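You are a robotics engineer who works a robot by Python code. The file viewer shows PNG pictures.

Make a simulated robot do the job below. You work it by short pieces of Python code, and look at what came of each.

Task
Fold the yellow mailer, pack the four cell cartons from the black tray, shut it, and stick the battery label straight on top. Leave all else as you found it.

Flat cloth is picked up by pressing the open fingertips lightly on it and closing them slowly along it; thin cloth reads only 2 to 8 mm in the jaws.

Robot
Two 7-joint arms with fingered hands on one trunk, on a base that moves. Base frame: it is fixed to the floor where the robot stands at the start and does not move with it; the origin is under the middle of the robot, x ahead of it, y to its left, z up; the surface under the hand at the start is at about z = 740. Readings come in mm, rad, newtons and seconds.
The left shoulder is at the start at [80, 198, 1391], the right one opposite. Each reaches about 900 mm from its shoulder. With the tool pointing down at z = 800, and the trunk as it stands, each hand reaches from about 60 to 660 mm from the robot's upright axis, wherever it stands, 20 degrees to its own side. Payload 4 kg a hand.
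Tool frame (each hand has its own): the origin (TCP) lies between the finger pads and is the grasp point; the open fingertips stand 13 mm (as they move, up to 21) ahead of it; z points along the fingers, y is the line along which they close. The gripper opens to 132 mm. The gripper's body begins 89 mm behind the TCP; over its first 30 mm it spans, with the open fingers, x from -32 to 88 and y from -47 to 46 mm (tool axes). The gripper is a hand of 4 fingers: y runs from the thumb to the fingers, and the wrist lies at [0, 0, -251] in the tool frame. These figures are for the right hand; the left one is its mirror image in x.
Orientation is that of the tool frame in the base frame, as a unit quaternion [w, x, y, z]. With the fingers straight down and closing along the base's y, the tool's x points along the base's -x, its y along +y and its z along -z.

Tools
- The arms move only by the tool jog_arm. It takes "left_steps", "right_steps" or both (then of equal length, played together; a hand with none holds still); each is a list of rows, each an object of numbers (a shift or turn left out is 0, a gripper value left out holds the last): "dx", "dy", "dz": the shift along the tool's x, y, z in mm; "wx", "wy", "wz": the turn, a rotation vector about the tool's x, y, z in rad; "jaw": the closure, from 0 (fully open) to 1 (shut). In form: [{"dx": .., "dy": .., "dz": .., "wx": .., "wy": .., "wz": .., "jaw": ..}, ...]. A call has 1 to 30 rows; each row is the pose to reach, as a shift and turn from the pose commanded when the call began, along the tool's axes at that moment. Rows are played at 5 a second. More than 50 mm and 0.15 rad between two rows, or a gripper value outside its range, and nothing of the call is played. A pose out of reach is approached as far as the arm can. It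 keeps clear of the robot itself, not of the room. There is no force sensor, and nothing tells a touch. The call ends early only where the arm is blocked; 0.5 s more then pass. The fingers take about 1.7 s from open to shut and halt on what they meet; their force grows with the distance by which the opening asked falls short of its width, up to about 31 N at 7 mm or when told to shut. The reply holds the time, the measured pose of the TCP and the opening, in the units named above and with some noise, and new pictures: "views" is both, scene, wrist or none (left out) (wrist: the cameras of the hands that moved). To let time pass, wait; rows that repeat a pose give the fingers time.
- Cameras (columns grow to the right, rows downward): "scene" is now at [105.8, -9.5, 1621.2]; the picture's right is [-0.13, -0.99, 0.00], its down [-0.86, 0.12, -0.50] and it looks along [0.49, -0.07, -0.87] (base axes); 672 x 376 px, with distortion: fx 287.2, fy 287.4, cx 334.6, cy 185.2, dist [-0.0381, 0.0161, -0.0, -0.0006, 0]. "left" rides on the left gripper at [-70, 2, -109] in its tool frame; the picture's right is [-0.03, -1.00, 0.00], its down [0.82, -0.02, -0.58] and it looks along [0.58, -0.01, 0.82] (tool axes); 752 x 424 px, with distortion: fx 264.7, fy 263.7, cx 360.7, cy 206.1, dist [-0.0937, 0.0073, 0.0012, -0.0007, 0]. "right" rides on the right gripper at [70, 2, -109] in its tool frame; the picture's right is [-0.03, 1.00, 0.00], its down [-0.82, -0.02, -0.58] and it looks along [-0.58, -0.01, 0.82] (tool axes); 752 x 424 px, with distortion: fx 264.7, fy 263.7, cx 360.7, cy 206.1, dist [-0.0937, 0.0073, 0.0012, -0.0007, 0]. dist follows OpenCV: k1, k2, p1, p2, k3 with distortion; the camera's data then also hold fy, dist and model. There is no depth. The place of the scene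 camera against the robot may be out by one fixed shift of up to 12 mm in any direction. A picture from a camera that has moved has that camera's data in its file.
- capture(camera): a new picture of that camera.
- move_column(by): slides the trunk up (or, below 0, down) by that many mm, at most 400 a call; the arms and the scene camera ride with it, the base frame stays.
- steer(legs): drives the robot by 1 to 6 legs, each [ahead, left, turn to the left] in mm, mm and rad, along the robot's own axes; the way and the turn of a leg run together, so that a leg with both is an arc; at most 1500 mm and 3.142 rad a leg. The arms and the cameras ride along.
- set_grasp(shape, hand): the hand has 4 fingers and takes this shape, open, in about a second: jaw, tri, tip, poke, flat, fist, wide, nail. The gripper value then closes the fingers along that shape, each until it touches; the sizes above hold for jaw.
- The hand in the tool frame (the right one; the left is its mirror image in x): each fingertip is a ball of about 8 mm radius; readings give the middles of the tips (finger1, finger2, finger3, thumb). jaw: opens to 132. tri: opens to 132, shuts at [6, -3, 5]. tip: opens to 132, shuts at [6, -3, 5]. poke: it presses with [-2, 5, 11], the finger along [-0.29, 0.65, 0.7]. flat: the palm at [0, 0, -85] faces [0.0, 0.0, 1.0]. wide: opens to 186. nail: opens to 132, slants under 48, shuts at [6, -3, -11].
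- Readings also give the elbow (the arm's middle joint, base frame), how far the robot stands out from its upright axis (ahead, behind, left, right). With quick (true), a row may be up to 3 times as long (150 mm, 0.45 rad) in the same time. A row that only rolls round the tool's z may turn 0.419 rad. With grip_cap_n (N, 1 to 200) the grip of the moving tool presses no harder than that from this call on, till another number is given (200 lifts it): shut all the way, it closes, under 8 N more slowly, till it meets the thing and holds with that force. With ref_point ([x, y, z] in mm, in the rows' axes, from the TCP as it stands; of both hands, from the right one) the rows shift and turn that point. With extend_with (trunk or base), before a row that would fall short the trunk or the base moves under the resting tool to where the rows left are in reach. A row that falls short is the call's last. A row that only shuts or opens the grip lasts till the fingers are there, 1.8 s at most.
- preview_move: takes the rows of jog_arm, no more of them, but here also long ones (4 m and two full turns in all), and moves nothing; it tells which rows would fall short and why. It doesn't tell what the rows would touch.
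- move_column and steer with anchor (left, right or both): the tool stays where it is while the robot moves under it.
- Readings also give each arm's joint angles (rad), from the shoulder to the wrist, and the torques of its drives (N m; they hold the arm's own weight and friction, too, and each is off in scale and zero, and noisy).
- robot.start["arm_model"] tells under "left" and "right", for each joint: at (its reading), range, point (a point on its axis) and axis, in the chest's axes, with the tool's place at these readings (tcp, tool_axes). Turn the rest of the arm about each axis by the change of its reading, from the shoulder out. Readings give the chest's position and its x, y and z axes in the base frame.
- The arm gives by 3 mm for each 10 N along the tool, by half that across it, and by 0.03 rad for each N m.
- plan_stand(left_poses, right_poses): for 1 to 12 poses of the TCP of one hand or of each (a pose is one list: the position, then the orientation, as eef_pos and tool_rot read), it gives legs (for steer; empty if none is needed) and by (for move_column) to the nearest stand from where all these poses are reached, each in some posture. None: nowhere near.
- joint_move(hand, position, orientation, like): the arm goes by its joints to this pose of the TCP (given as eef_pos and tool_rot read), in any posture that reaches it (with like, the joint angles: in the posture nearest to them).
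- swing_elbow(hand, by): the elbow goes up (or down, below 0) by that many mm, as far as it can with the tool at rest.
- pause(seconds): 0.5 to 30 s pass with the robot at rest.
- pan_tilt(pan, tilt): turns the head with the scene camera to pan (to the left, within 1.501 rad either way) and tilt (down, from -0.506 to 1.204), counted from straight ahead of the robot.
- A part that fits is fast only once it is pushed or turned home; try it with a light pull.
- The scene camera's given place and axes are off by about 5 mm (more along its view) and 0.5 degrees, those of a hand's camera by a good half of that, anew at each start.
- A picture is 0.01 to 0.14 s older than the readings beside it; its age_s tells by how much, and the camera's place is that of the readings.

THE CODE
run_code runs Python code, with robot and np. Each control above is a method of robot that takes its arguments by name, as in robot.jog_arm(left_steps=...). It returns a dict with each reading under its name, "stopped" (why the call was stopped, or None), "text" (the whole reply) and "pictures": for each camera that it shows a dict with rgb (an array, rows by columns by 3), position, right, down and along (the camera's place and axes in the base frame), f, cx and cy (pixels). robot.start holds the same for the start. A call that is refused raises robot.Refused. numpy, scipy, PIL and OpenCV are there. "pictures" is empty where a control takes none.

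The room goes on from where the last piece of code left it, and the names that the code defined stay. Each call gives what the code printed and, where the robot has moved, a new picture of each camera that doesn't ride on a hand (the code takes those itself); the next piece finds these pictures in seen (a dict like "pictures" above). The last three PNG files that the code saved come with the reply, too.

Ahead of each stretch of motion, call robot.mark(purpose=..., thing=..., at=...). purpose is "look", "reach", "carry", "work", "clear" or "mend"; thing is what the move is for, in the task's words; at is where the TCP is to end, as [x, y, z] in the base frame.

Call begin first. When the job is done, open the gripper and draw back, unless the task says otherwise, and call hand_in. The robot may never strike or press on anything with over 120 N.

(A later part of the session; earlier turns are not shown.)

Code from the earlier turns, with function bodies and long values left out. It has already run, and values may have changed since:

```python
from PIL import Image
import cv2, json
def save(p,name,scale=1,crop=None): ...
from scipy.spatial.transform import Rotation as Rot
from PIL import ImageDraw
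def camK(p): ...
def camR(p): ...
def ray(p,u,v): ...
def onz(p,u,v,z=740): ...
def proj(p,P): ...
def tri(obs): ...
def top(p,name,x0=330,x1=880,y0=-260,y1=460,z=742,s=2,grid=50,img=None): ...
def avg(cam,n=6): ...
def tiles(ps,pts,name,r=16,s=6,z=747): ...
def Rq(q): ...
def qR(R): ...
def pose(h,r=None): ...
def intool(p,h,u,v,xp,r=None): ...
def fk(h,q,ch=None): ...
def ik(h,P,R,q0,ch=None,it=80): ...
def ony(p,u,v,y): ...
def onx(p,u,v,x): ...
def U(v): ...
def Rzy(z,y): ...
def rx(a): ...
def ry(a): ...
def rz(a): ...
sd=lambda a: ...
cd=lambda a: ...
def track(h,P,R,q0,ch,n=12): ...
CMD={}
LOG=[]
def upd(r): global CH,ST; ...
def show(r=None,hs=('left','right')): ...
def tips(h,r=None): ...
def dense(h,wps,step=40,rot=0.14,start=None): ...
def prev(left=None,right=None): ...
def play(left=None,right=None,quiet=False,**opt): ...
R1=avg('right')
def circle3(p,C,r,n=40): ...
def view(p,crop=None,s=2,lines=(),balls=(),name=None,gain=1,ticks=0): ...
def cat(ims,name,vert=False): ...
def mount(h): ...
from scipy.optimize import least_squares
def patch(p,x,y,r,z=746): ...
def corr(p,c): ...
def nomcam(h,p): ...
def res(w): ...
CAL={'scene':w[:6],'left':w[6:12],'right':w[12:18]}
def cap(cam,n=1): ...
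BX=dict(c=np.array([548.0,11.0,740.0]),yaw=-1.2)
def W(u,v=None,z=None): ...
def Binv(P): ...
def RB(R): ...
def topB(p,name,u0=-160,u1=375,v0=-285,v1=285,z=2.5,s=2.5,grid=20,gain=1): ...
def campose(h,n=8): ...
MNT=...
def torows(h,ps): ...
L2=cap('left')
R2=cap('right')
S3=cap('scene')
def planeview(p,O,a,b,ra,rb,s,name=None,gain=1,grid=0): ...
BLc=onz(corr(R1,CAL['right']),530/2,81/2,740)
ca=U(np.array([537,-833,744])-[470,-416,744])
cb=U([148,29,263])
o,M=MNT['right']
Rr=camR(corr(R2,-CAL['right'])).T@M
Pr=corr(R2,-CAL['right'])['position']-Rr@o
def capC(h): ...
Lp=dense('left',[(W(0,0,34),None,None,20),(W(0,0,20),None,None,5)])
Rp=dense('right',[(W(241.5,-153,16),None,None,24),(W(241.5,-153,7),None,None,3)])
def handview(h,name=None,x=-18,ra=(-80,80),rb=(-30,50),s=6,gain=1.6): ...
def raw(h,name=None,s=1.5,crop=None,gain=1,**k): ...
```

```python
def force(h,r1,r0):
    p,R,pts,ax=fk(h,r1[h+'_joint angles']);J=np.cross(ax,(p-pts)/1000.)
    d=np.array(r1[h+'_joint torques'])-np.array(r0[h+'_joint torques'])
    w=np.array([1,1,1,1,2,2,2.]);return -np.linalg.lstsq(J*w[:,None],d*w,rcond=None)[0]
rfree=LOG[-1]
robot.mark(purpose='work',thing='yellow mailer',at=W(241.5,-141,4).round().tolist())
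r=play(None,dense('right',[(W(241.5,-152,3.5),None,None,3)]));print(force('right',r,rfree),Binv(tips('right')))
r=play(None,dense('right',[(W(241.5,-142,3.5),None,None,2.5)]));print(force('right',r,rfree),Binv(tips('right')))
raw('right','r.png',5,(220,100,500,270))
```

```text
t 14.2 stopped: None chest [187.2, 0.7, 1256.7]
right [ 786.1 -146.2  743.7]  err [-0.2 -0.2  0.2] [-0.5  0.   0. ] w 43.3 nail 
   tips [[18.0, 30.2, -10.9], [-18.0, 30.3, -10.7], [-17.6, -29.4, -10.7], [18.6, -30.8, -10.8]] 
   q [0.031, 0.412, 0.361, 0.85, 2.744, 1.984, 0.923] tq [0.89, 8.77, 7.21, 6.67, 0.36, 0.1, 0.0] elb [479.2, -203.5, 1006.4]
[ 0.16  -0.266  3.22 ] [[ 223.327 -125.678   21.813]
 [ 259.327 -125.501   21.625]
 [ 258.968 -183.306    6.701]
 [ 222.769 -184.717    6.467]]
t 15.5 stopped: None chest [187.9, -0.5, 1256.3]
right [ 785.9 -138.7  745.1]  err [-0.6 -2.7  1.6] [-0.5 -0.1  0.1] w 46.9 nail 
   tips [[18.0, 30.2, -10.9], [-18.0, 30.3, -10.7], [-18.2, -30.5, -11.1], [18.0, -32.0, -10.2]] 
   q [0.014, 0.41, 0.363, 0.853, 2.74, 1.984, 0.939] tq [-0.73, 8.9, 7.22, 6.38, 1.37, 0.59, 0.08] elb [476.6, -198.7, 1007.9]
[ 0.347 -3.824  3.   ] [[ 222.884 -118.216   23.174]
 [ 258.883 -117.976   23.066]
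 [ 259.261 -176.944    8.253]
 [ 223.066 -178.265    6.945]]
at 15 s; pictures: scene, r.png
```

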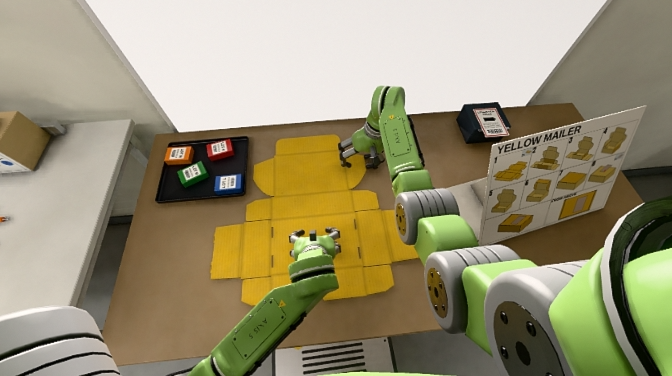

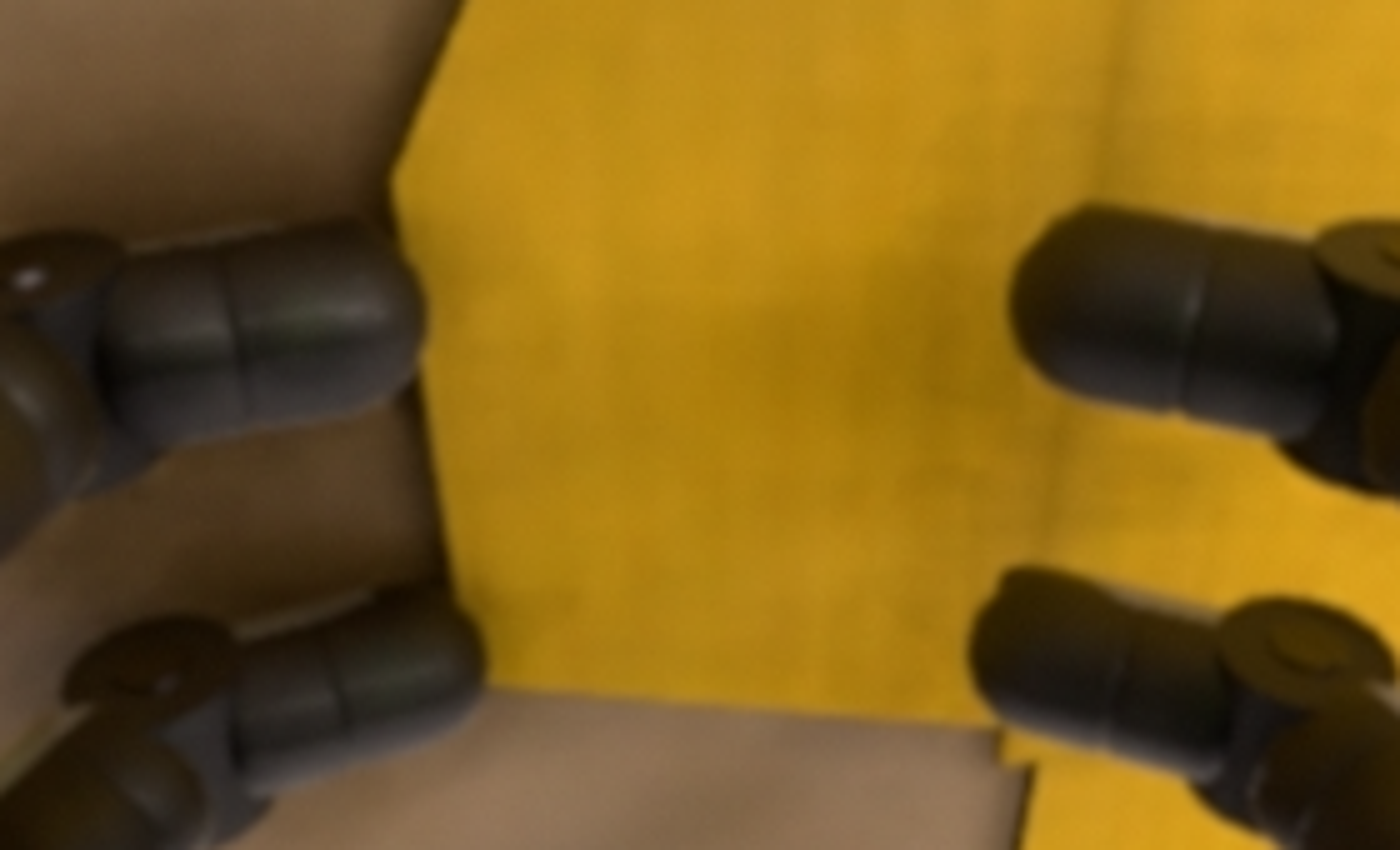

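```python
Ra=cap('right');La=cap('left')
r=play(None,dense('right',[(W(241.5,-140,3.5),None,None,2.5)]));print(force('right',r,rfree),Binv(tips('right')))
a=raw('right',None,3,(220,100,500,270))
r=play(None,dense('right',[(W(241.5,-139,7),None,None,4),(W(241.5,-138,18),None,None,4)]));print(force('right',r,rfree),Binv(tips('right')))
b=raw('right',None,3,(220,100,500,270));cat([a,b],'r.png')
Lb=cap('left');cat([view(La,(0,0,752,260),2),view(Lb,(0,0,752,260),2)],'l.png',True)
```

```text
t 16.2 stopped: None chest [187.8, -0.1, 1256.3]
right [ 787.5 -133.9  745.1]  err [1.  0.1 1.6] [-0.3  0.   0.3] w 45.7 nail 
   tips [[18.1, 29.0, -10.8], [-18.1, 28.5, -11.5], [-18.2, -27.2, -11.8], [17.8, -30.1, -11.0]] 
   q [0.009, 0.414, 0.358, 0.852, 2.747, 1.977, 0.948] tq [0.89, 8.47, 7.74, 7.17, 0.45, 0.06, 0.12] elb [480.8, -197.3, 1009.6]
[ 0.181 -0.311  2.771] [[ 224.261 -114.631   22.909]
 [ 260.464 -115.118   23.457]
 [ 260.823 -169.069    9.608]
 [ 224.836 -171.844    8.1  ]]
t 17.5 stopped: None chest [188.1, -0.6, 1256.3]
right [ 785.9 -132.4  756.6]  err [-0.7 -0.4 -1.4] [-0.1  0.1  0.2] w 43.8 nail 
   tips [[18.5, 30.2, -10.7], [-18.4, 29.5, -11.2], [-18.0, -30.8, -10.6], [17.8, -30.1, -11.0]] 
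   q [0.003, 0.394, 0.391, 0.876, 2.724, 2.028, 0.937] tq [1.4, 10.25, 8.37, 8.07, 0.44, 0.1, 0.0] elb [481.1, -195.8, 1009.9]
[0.196 0.5   0.128] [[ 222.311 -112.02    34.763]
 [ 259.214 -112.711   34.98 ]
 [ 258.957 -170.822   18.864]
 [ 223.157 -170.359   19.515]]
at 17 s; pictures: scene, r.png, l.png
```

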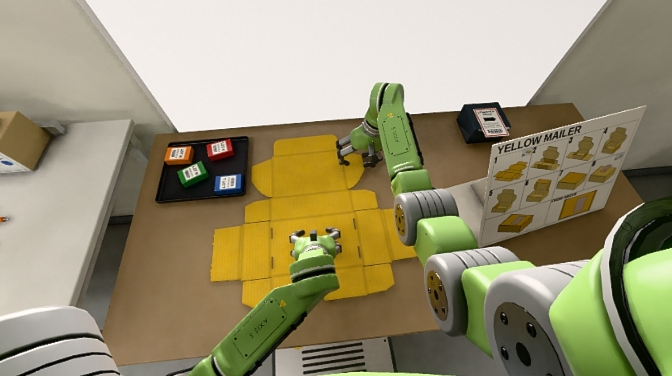

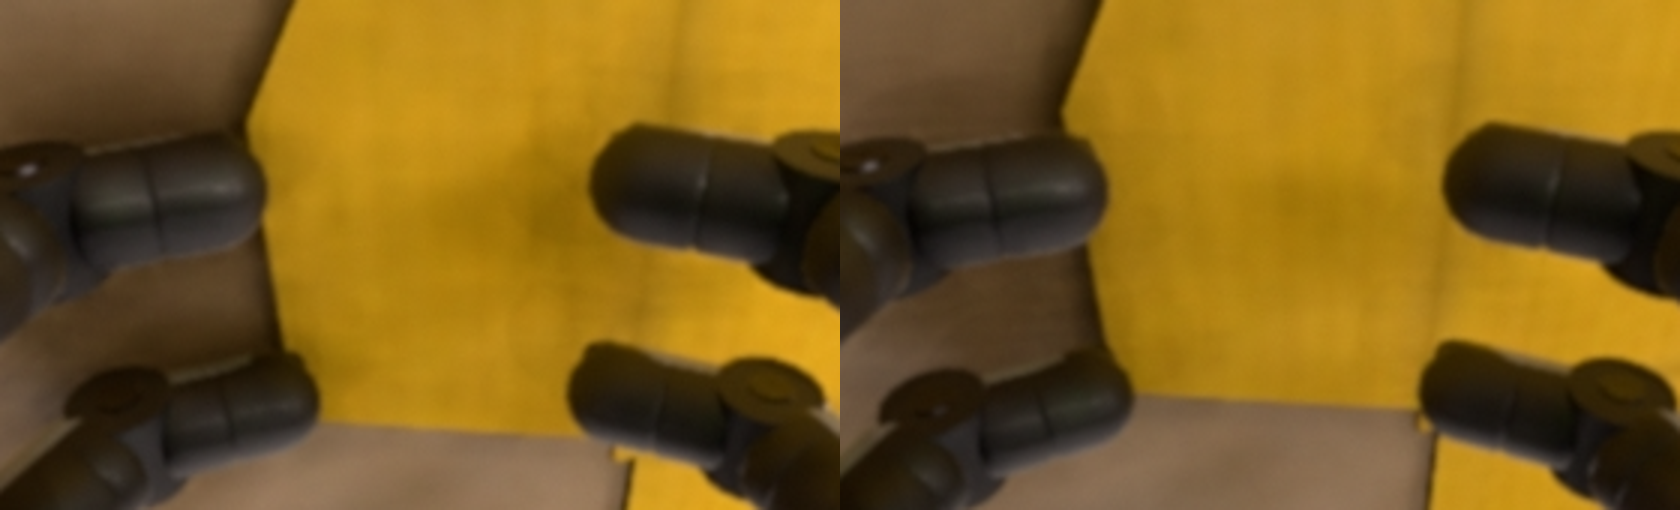

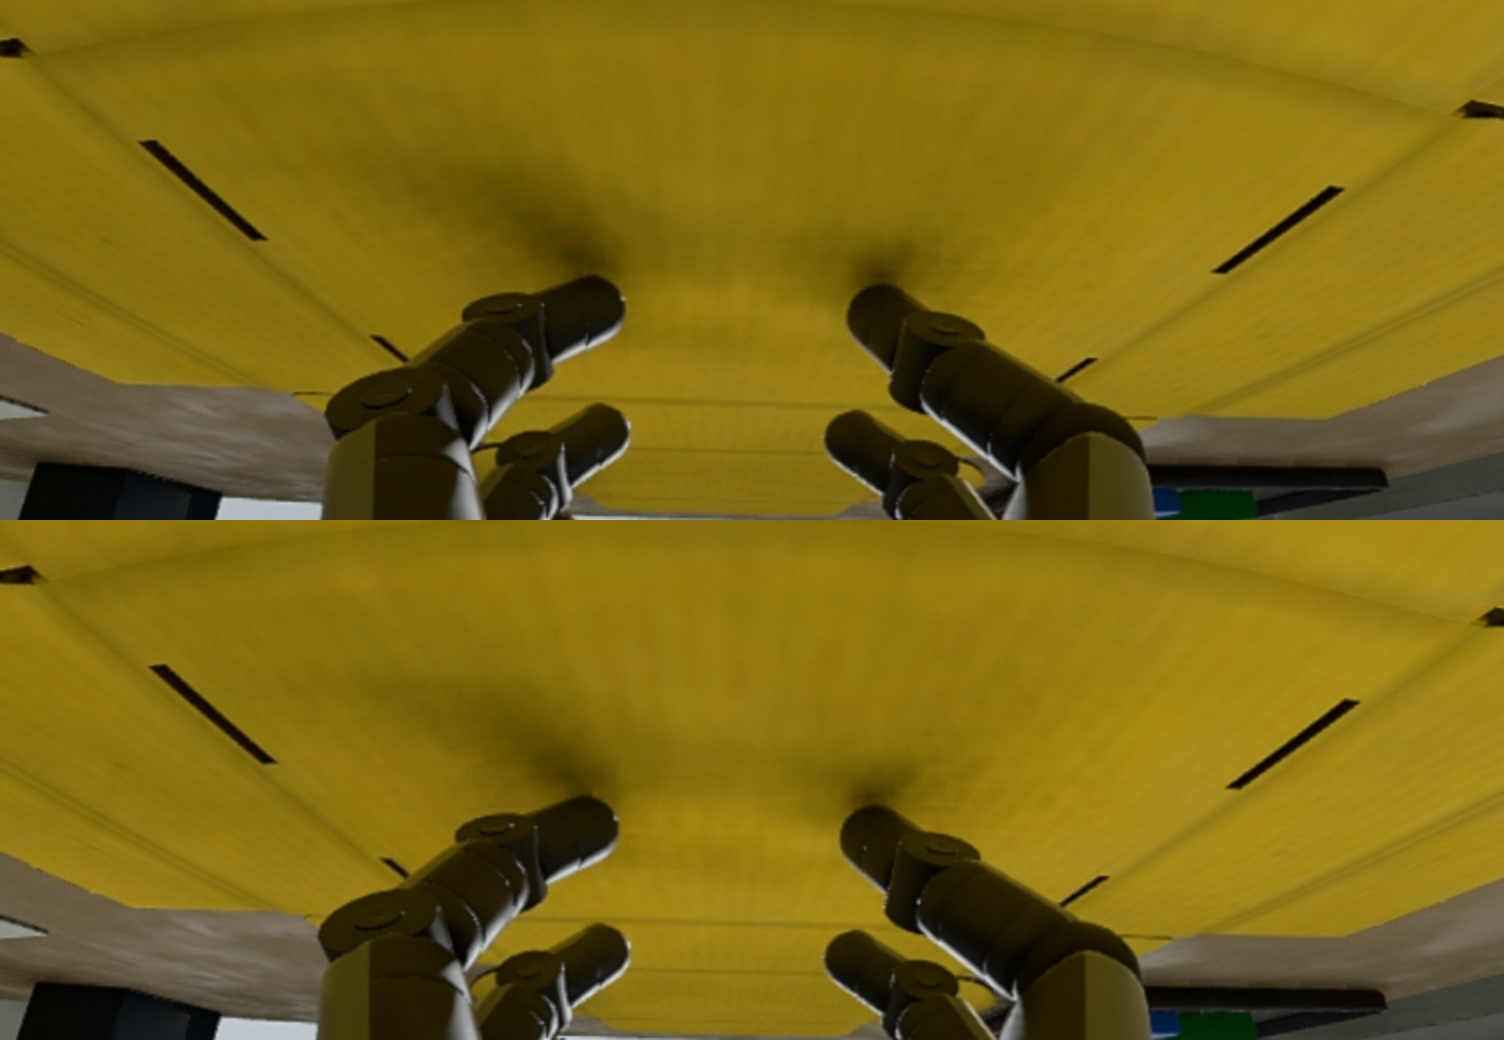

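```python
pl=cap('left');pr=cap('right')
r1=cat([view(pl,(u-22,v-20,u+22,v+20),9,gain=2.2) for u,v in ((292,152),(300,214),(438,156),(428,217))],None)
r2=cat([view(R2,(u-22,v-20,u+22,v+20),9,gain=2.0) for u,v in ((292,158),(304,228),(440,156),(430,228))],None)
r3=cat([view(L2,(u-22,v-20,u+22,v+20),9,gain=2.2) for u,v in ((292,152),(300,214),(438,156),(428,217))],None)
cat([r1,r3,r2],'l.png',True)
topB(capC('right'),'r.png',u0=180,u1=330,v0=-220,v1=-40,s=5)
```

```text
at 17 s; pictures: l.png, r.png
```

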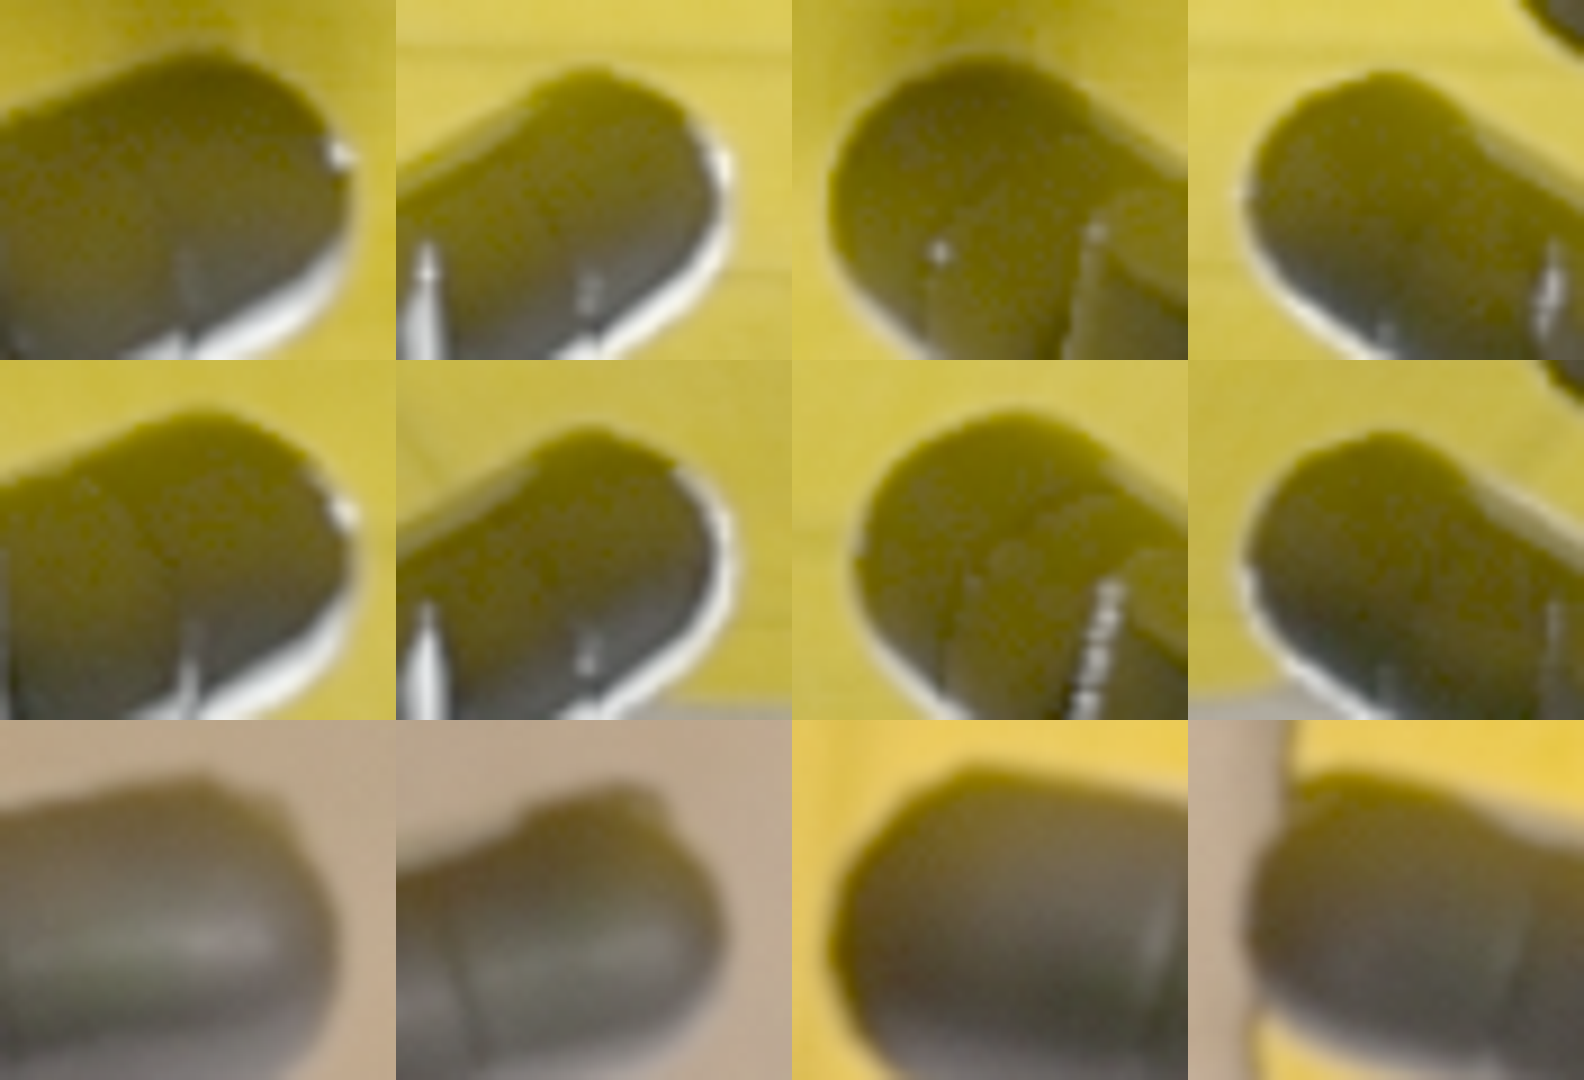

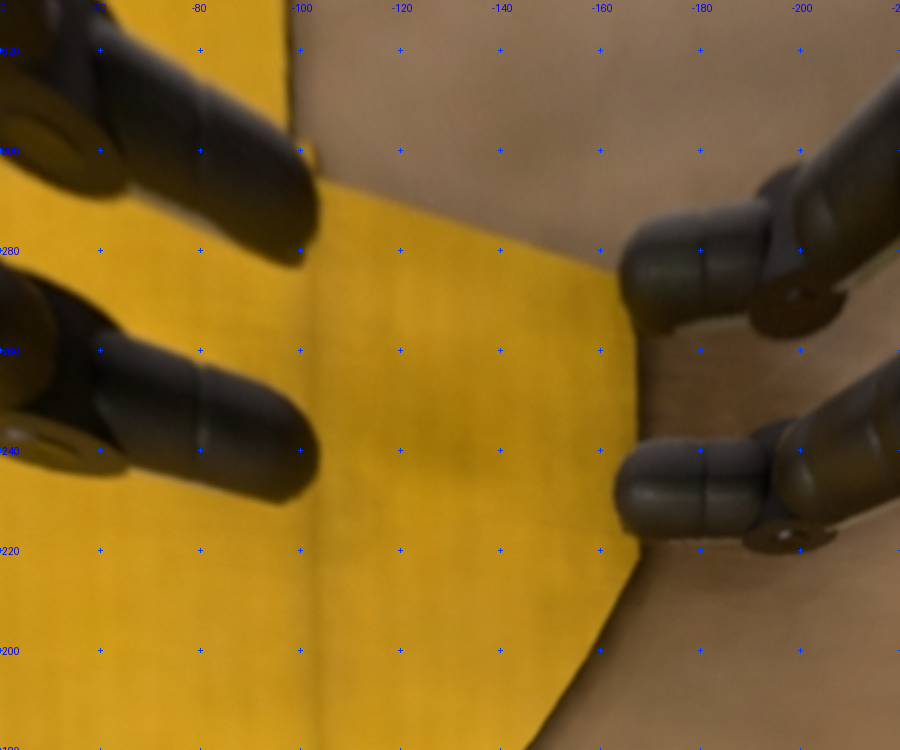

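```python
TH=2.8
ANG=dict(front=0,back=0,lid=0,tuck=0,dustL=0,dustR=0,earFL=0,earFR=0,earBL=0,earBR=0,sideL=0,sideR=0,spL=0,spR=0,inL=0,inR=0)
def mir(P,su=1,sv=1): return [(u*su,v*sv) for u,v in P]
ear=[(79,117.7),(79,187),(82,190.5),(131,190.5),(143.5,166),(147,117.7)]
dust=[(152,110),(153,120),(160,133),(169,142),(180,151.5),(196,162),(214.5,172.7),(269,172.7),(292,110)]
PAN={'base':(None,None,None,[(-76,-120.5),(76,-120.5),(76,120.5),(-76,120.5)]),
 'front':('base',(-76,0),(0,1),[(-76,-117.7),(-150,-117.7),(-150,-10),(-143,-7),(-140,0),(-143,7),(-150,10),(-150,117.7),(-76,117.7)]),
 'back':('base',(76,0),(0,-1),[(76,-117.7),(149.5,-117.7),(149.5,117.7),(76,117.7)]),
 'lid':('back',(149.5,0),(0,-1),[(149.5,-110),(298,-110),(298,110),(149.5,110)]),
 'tuck':('lid',(298,0),(0,-1),[(298,-105.5),(347,-105.5),(359,-99),(365,-86),(365,86),(359,99),(347,105.5),(298,105.5)])}
for s,n in ((1,'L'),(-1,'R')):
    PAN['dust'+n]=('lid',(0,110*s),(s,0),mir(dust,1,s))
    PAN['earB'+n]=('back',(0,117.7*s),(s,0),mir(ear,1,s));PAN['earF'+n]=('front',(0,117.7*s),(s,0),mir(ear,-1,s))
    PAN['side'+n]=('base',(0,120.5*s),(s,0),mir([(-77,120.5),(77,120.5),(77,195),(-77,195)],1,s))
    PAN['sp'+n]=('side'+n,(0,195*s),(s,0),mir([(-74,195),(74,195),(74,201),(-74,201)],1,s))
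    PAN['in'+n]=('sp'+n,(0,201*s),(s,0),mir([(-74,201),(-70.5,272),(-54,272),(-52,275),(-28,275),(-26,272),(26,272),(28,275),(52,275),(54,272),(70.5,272),(74,201)],1,s))
def panT(n,A=None):
    A=A or ANG
    par,o,ax,_=PAN[n]
    if par is None: return np.eye(3),np.zeros(3)
    R,t=panT(par,A);Ri=Rot.from_rotvec(np.radians(A[n])*np.array([ax[0],ax[1],0.])).as_matrix();o=np.array([o[0],o[1],TH/2])
    return R@Ri,R@(o-Ri@o)+t
def pp(n,u,v,z=TH,A=None):
    R,t=panT(n,A);return R@np.array([u,v,z],float)+t
def outline(A=None,z=TH,only=None):
    out=[]
    for n in PAN:
        if only and n not in only: continue
        R,t=panT(n,A);P=np.array([(u,v,z) for u,v in PAN[n][3]+PAN[n][3][:1]])@R.T+t;out.append(W(P))
    if not only:
      for s in (1,-1):
        for t in (1,-1): out.append(W(np.array([(24*t,112.5*s,TH),(56*t,112.5*s,TH),(56*t,116.5*s,TH),(24*t,116.5*s,TH),(24*t,112.5*s,TH)])))
    return out
pS=cap('scene');pR=capC('right')
BX0=dict(BX)
view(pS,(195,120,435,315),6,outline(),name='s.png')
view(pR,(200,0,752,300),3,outline(),name='r.png')
```

```text
at 17 s; pictures: s.png, r.png
```

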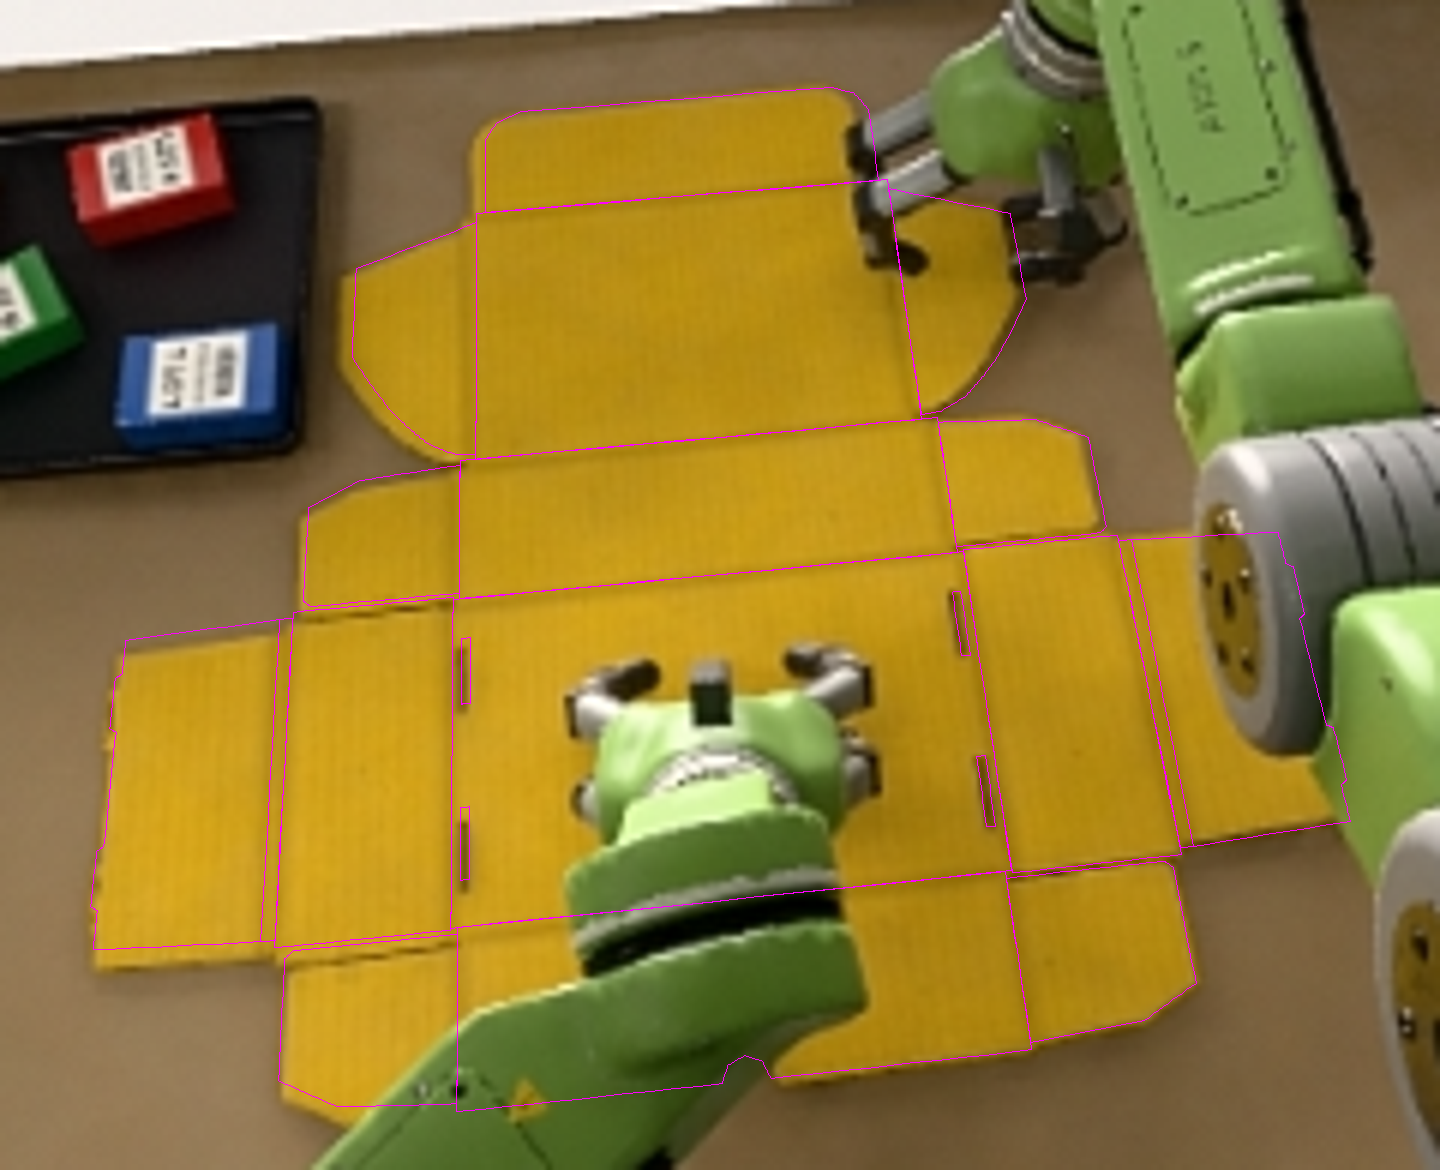

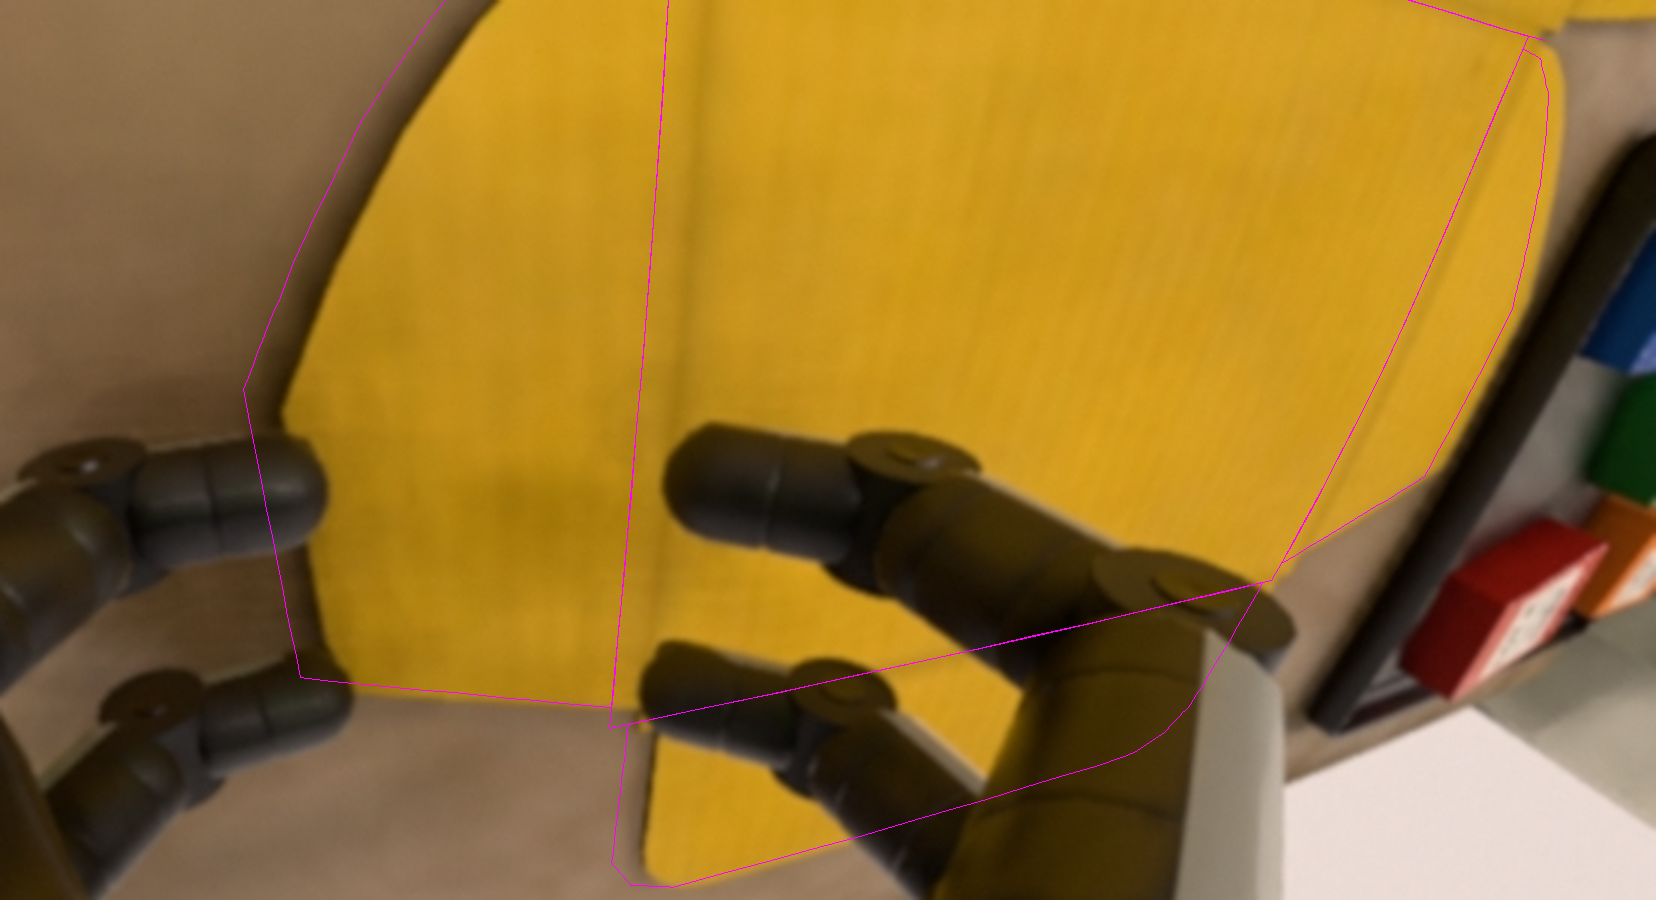

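```python
from scipy.ndimage import map_coordinates
def freeedges(n):
    par,o,ax,P=PAN[n];out=[];c=np.mean(P,0)
    if n=='base': return out
    for a,b in zip(P,P[1:]+P[:1]):
        a=np.array(a,float);b=np.array(b,float)
        if n in('front','back','lid','spL','spR'):
            if n!='front' or max(a[0],b[0])>-130: continue
        if n.startswith('side'):
            if abs(a[0]-b[0])>1: continue
        elif (ax[0]==0 and abs(a[0]-o[0])<.1 and abs(b[0]-o[0])<.1) or (ax[1]==0 and abs(a[1]-o[1])<.1 and abs(b[1]-o[1])<.1): continue
        L=np.linalg.norm(b-a)
        if L<8: continue
        for t in np.arange(3,L-2,4)/L: out.append((a+(b-a)*t,(b-a)/L,c))
    return out
def fit(ps,keys,pans=None,rng=(8,5,3,2),prior=None,quiet=False):
    E=[(n,)+e for n in (pans or PAN) for e in freeedges(n)]
    def get(k): return BX['c'][ 'xyz'.index(k)] if k in ('x','y','z') else BX['yaw'] if k=='yaw' else ANG[k]
    def put(w):
        c=BX['c'].copy()
        for k,v in zip(keys,w):
            if k in('x','y','z'): c['xyz'.index(k)]=v
            elif k=='yaw': BX['yaw']=v
            else: ANG[k]=v
        BX['c']=c
    def pts(off=0,inw=0):
        T={n:panT(n) for n in PAN}
        return W(np.array([T[n][0]@np.r_[a+off*d+inw*U(c-a),TH*.7]+T[n][1] for n,a,d,c in E]))
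    w=np.array([get(k) for k in keys],float);w00=w.copy()
    F=[]
    for p in ps:
        a=p['rgb'].astype(float);F.append(cv2.GaussianBlur((np.minimum(a[...,1],a[...,0]*.85)-0.9*a[...,2])*(a[...,0]>a[...,1]*.95),(0,0),.6))
    for rg in rng:
        put(w);X=pts();X2=pts(1);X3=pts(0,3);M=[]
        for p,f in zip(ps,F):
            uv=proj(p,X);t=proj(p,X2)-uv;t/=np.linalg.norm(t,axis=1)[:,None]+1e-9;nn=np.c_[t[:,1],-t[:,0]];nn*=-np.sign(((proj(p,X3)-uv)*nn).sum(1))[:,None]
            sc=p['f']/np.linalg.norm(X-p['position'],axis=1);idx=[];tg=[]
            for i in range(len(X)):
                if not(6<uv[i,0]<f.shape[1]-6 and 6<uv[i,1]<f.shape[0]-6): continue
                R_=max(2,rg*sc[i]);s=np.arange(-R_-2,R_+2.01,.25);q=uv[i]+s[:,None]*nn[i];v=map_coordinates(f,[q[:,1],q[:,0]],order=1,mode='nearest')
                g=v[:-8]-v[8:];j=g.argmax()
                if j in(0,len(g)-1) or v[j]<45 or g[j]<0.3*v[j]: continue
                idx.append(i);tg.append(q[j+4])
            if idx: M.append((p,np.array(idx),np.array(tg),nn[idx],np.sqrt(sc[idx])))
        def res(w):
            put(w);X=pts();return np.concatenate([((proj(p,X[i])-t)*n).sum(1)/s for p,i,t,n,s in M]+[(w-w00)*.02])
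        so=least_squares(res,w,loss='cauchy',f_scale=max(.5,rg/5),max_nfev=12);w=so.x
    put(w)
    if not quiet: print(dict(zip(keys,w.round(1))),'n',len(so.fun),'med',np.median(np.abs(so.fun)).round(2))
fit([pS],['x','y','yaw'])
B1=dict(BX)
fit([pR],['x','y','yaw','z','dustR','back','dustL'],['dustR','dustL','tuck'])
view(pR,(200,0,752,300),2,outline(),name='r.png')
BX.update(BX0);ANG.update(dustR=0,back=0,dustL=0);fit([R2],['x','y','yaw','z','dustR','back','dustL'],['dustR','dustL','tuck','earBL'])
BX.update(B1);ANG.update(dustR=0,back=0,dustL=0)
```

```text
{'x': np.float64(545.8), 'y': np.float64(12.1), 'yaw': np.float64(0.0)} n 398 med 0.43
{'x': np.float64(547.3), 'y': np.float64(11.7), 'yaw': np.float64(-0.0), 'z': np.float64(740.6), 'dustR': np.float64(1.5), 'back': np.float64(0.3), 'dustL': np.float64(0.7)} n 117 med 0.2
{'x': np.float64(546.6), 'y': np.float64(11.4), 'yaw': np.float64(-1.2), 'z': np.float64(740.3), 'dustR': np.float64(-0.4), 'back': np.float64(-0.1), 'dustL': np.float64(0.8)} n 139 med 0.19
at 17 s; pictures: r.png
```

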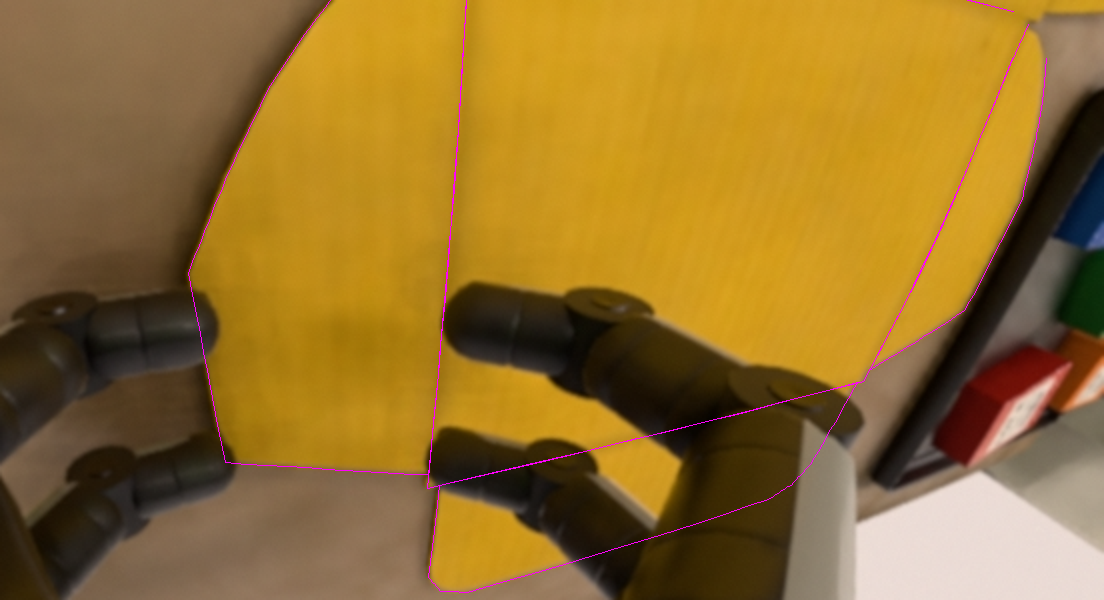

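```python
BX.update(c=np.array([547.0,11.8,740.]),yaw=0.0)
RN1=RB(Rzy((0,sd(15),-cd(15)),(0,1,0)))
robot.mark(purpose='work',thing='yellow mailer',at=W(241.5,-126,20).round().tolist())
Lp=dense('left',[(CMD['left'][0]+[0,0,-6],None,None,3)])
Rp=dense('right',[(W(241.5,-151,11),RN1,None,8),(W(241.5,-150,3),None,None,4),(W(241.5,-138,3),None,None,3),(W(241.5,-136,14),None,None,3),(W(241.5,-127,20),None,None,4)])
r=play(Lp,Rp);print(force('right',r,rfree),Binv(tips('right')))
pR=capC('right');view(pR,(200,0,752,300),2.5,outline(),name='r.png')
```

```text
t 21.8 stopped: None chest [186.6, 0.4, 1256.7]
left [546.9   9.3 767.4]  err [-1.1 -1.7 13.4] [-0.3 -0.2  0.4] w 52.7 jaw 
   tips [[-17.9, 33.6, 5.7], [18.6, 34.4, 5.1], [18.1, -35.2, 4.9], [-19.6, -33.5, 5.5]] 
   q [-0.939, -0.408, 0.161, 2.073, 0.052, -1.726, -0.148] tq [-0.93, -4.64, -2.77, -3.12, 2.88, 0.41, -0.24] elb [222.6, 258.9, 932.8]
right [ 789.1 -117.2  759.3]  err [ 0.6 -2.  -0.7] [-0.1  0.  -0.1] w 43.4 nail 
   tips [[18.5, 30.2, -10.7], [-18.4, 29.5, -11.2], [-17.7, -29.8, -11.0], [17.8, -30.1, -11.0]] 
   q [-0.026, 0.421, 0.377, 0.857, 2.731, 2.018, 0.953] tq [1.11, 9.85, 8.93, 8.71, 0.4, 0.14, 0.04] elb [480.7, -189.0, 1011.9]
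[ 0.563  0.465 -0.566] [[ 223.657 -102.54    37.425]
 [ 260.556 -103.419   37.718]
 [ 259.738 -160.663   22.245]
 [ 224.238 -160.883   22.177]]
at 22 s; pictures: scene, r.png
```

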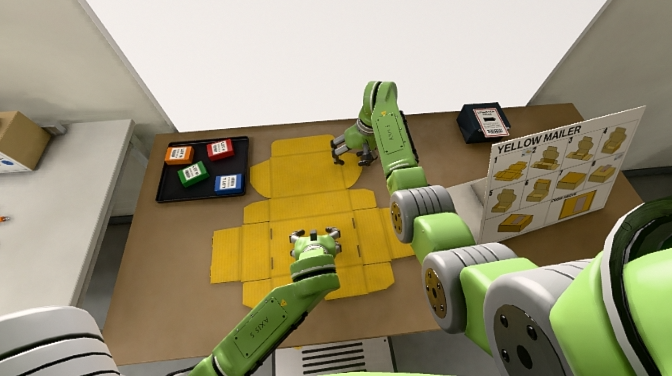

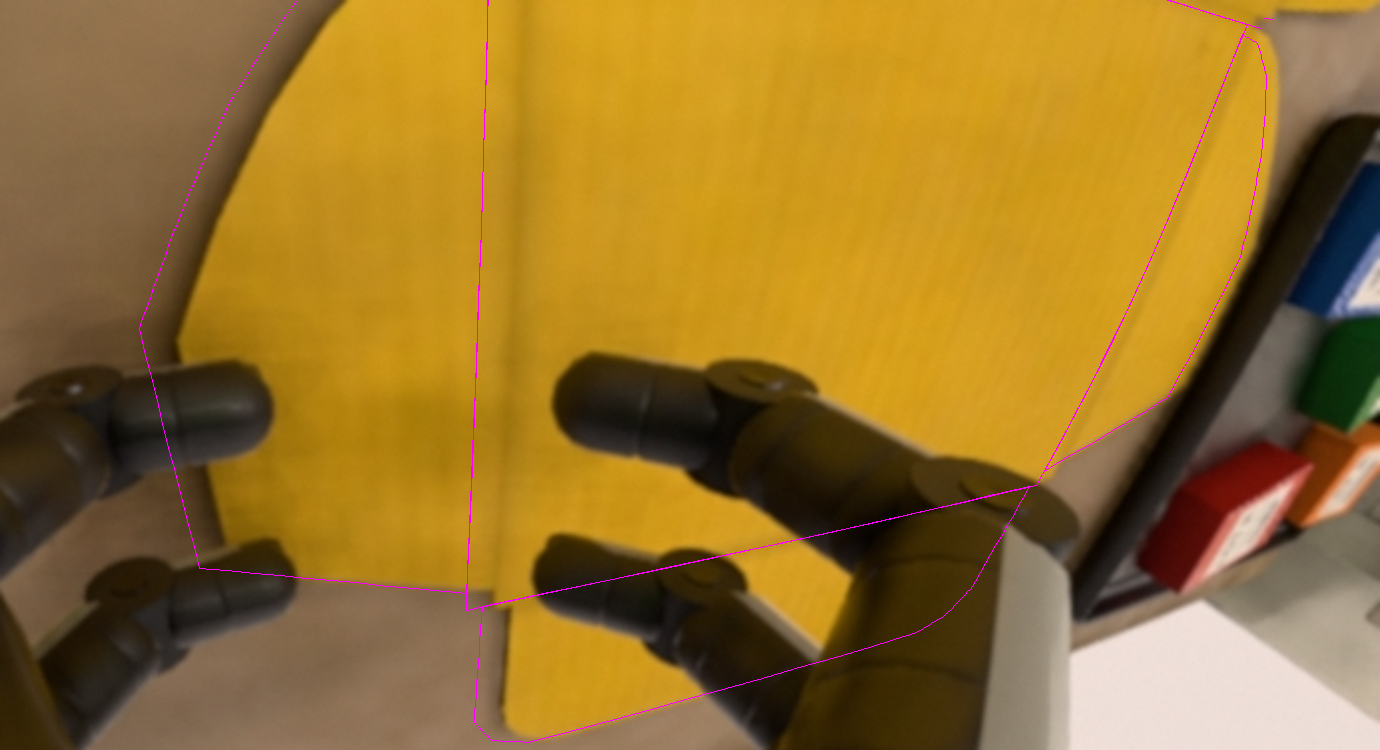

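```python
pS=cap('scene');pL=cap('left')
fit([pS],['x','y','yaw']);B1=dict(BX)
fit([pR],['x','y','yaw','z','dustR','back','dustL'],['dustR','dustL','tuck']);print(ANG['dustR'])
BX.update(B1);ANG.update(dustR=0,back=0,dustL=0)
RH2=RB(Rzy((0,-sd(25),-cd(25)),(0,-1,0)))
RF=RB(Rzy((sd(15),0,-cd(15)),(-1,0,0)))
Lp=dense('left',[(CMD['left'][0]+[0,0,28],None,None,14),(W(35,-40,34),RH2,1.0)])
Rp=dense('right',[(W(200,-150,70),None,None),(W(-60,-190,80),RB(Rzy((sd(8),sd(5),-cd(10)),(-.8,.6,0))),None),(W(-135,-34,45),RF,None)])
print(len(Lp),len(Rp));prev(Lp,Rp)
```

```text
{'x': np.float64(546.0), 'y': np.float64(13.9), 'yaw': np.float64(1.0)} n 379 med 0.43
{'x': np.float64(545.9), 'y': np.float64(13.7), 'yaw': np.float64(1.1), 'z': np.float64(739.3), 'dustR': np.float64(1.2), 'back': np.float64(0.4), 'dustL': np.float64(0.7)} n 117 med 0.25
1.1762332616922389
8 15
every row is in reach
left fingertips at the last pose, as now bent (base frame): [[564.0, -59.0, 785.0], [600.0, -59.0, 785.0], [599.0, 5.0, 756.0], [562.0, 3.0, 756.0]]
right fingertips at the last pose, as now bent (base frame): [[380.0, -41.0, 787.0], [379.0, -5.0, 787.0], [437.0, -4.0, 802.0], [438.0, -40.0, 802.0]]
at 22 s; pictures: scene
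```

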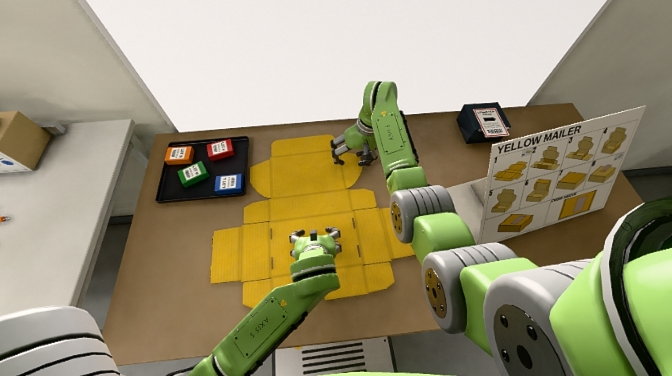

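```python
robot.mark(purpose='reach',thing='yellow mailer',at=W(-128,-34,3).round().tolist())
Lp=dense('left',[(CMD['left'][0]+[0,0,28],None,None,14),(W(35,-40,34),RH2,1.0),(W(35,-40,24),None,None,5),(W(35,-40,11),None,None,4)])
r=play(Lp,Rp);rfree=r
fit([capC('right')],['x','y','yaw','front'],['front','earFL','earFR'])
topB(capC('right'),'r.png',u0=-220,u1=-20,v0=-130,v1=130,s=4)
```

```text
t 25.3 stopped: None chest [187.2, 0.9, 1254.9]
left [580.7 -24.6 756.4]  err [-1.   0.9  5.4] [-0.2 -0.1  0.2] w 0.0 jaw 
   tips [[-17.7, 7.0, 5.5], [18.2, 5.0, 5.3], [17.9, -3.4, 3.4], [-18.2, -2.4, 2.5]] 
   q [-0.363, -0.199, 0.368, 1.691, 1.107, -2.068, -0.414] tq [-0.3, 4.77, 6.37, 4.29, -0.37, -0.19, -0.1] elb [295.5, 187.2, 929.3]
right [411.4 -23.4 781.9]  err [-0.2 -1.  -3.1] [-0.5 -0.4  0.1] w 43.3 nail 
   tips [[18.5, 30.2, -10.7], [-18.4, 29.5, -11.2], [-17.7, -29.8, -11.0], [17.8, -30.1, -11.0]] 
   q [-1.145, -0.815, 0.667, 2.018, 2.122, 2.189, 0.3] tq [1.51, -0.45, 4.88, 8.09, 0.07, -0.18, 0.05] elb [221.5, -295.4, 971.1]
{'x': np.float64(544.3), 'y': np.float64(19.8), 'yaw': np.float64(0.8), 'front': np.float64(10.6)} n 58 med 0.15
at 25 s; pictures: scene, r.png
```

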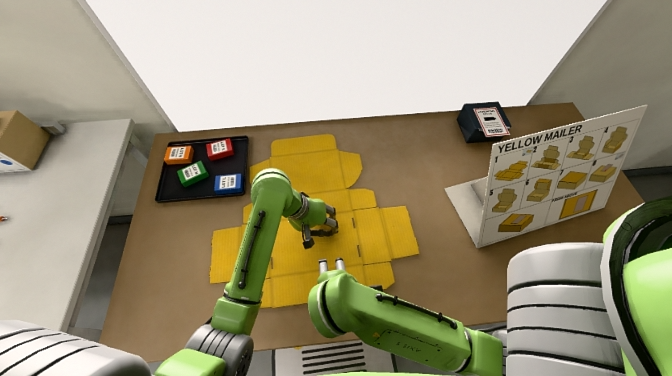

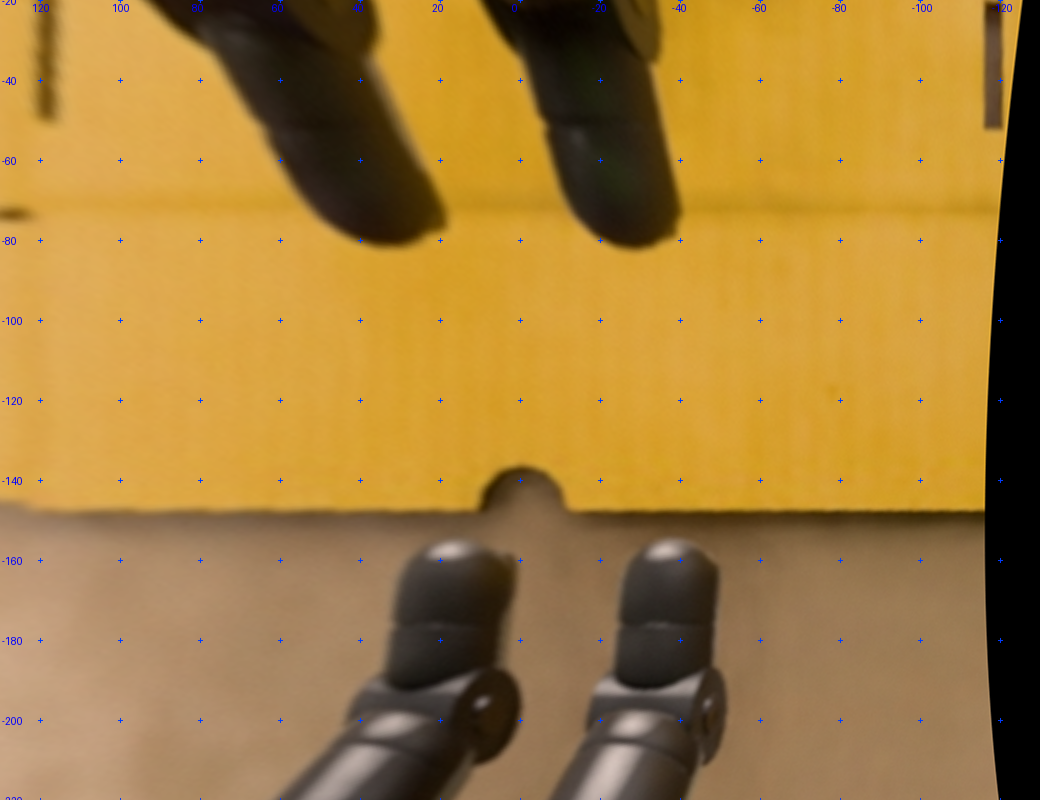

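```python
BX.update(B1);ANG.update(front=0)
pR=capC('right');fit([pR],['x','y','yaw','z'],['front','earFL','earFR','inL','sideL']);print(BX)
print(Binv(tips('right')))
dz=BX['c'][2]-740
RF=RB(Rzy((sd(15),0,-cd(15)),(-1,0,0)))
topB(pR,'r.png',u0=-220,u1=-20,v0=-130,v1=200,s=3)
```

```text
{'x': np.float64(546.6), 'y': np.float64(38.6), 'yaw': np.float64(0.8), 'z': np.float64(738.6)} n 69 med 0.19
{'c': array([546.647,  38.628, 738.562]), 'yaw': np.float64(0.800661252036947)}
[[-167.969  -78.758   45.84 ]
 [-167.6    -41.851   46.151]
 [-110.36   -42.133   61.662]
 [-109.904  -77.629   62.084]]
at 25 s; pictures: r.png
```

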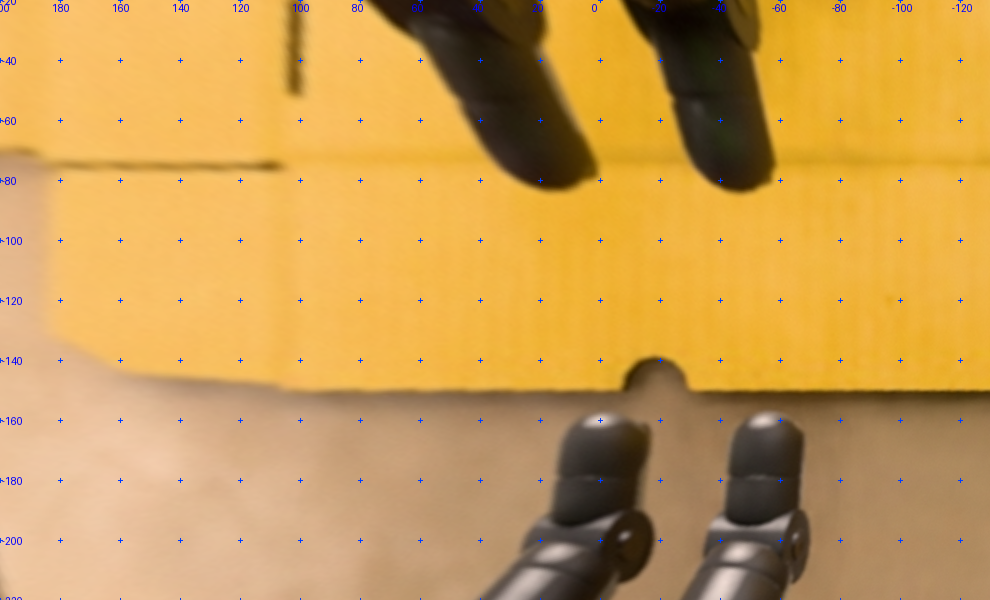

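```python
BX.update(c=np.array([546.6,14.0,740.]),yaw=0.85)
RF=RB(Rzy((sd(15),0,-cd(15)),(-1,0,0)))
robot.mark(purpose='work',thing='yellow mailer',at=W(-115,-35,6).round().tolist())
r=play(None,dense('right',[(W(-129,-35,16),RF,None,15),(W(-128,-35,6),None,None,4)]));print(force('right',r,rfree),Binv(tips('right')))
a=raw('right',None,3,(220,60,500,270))
```

```text
t 26.6 stopped: None chest [187.1, 0.7, 1254.9]
right [419.4 -23.1 744.5]  err [ 0.3 -0.2 -1.5] [-0.2 -0.   0.1] w 43.3 nail 
   tips [[18.5, 30.2, -10.7], [-18.4, 29.5, -11.2], [-17.7, -29.8, -11.0], [17.8, -30.1, -11.0]] 
   q [-1.105, -0.756, 0.562, 1.97, 2.227, 2.032, 0.38] tq [1.8, -1.03, 4.79, 7.71, 0.04, -0.16, -0.02] elb [214.3, -299.3, 961.1]
[-0.102  0.74   0.348] [[-159.645  -53.757    7.068]
 [-159.165  -16.854    7.599]
 [-101.841  -17.396   22.788]
 [-101.487  -52.895   22.995]]
at 27 s; pictures: scene
```

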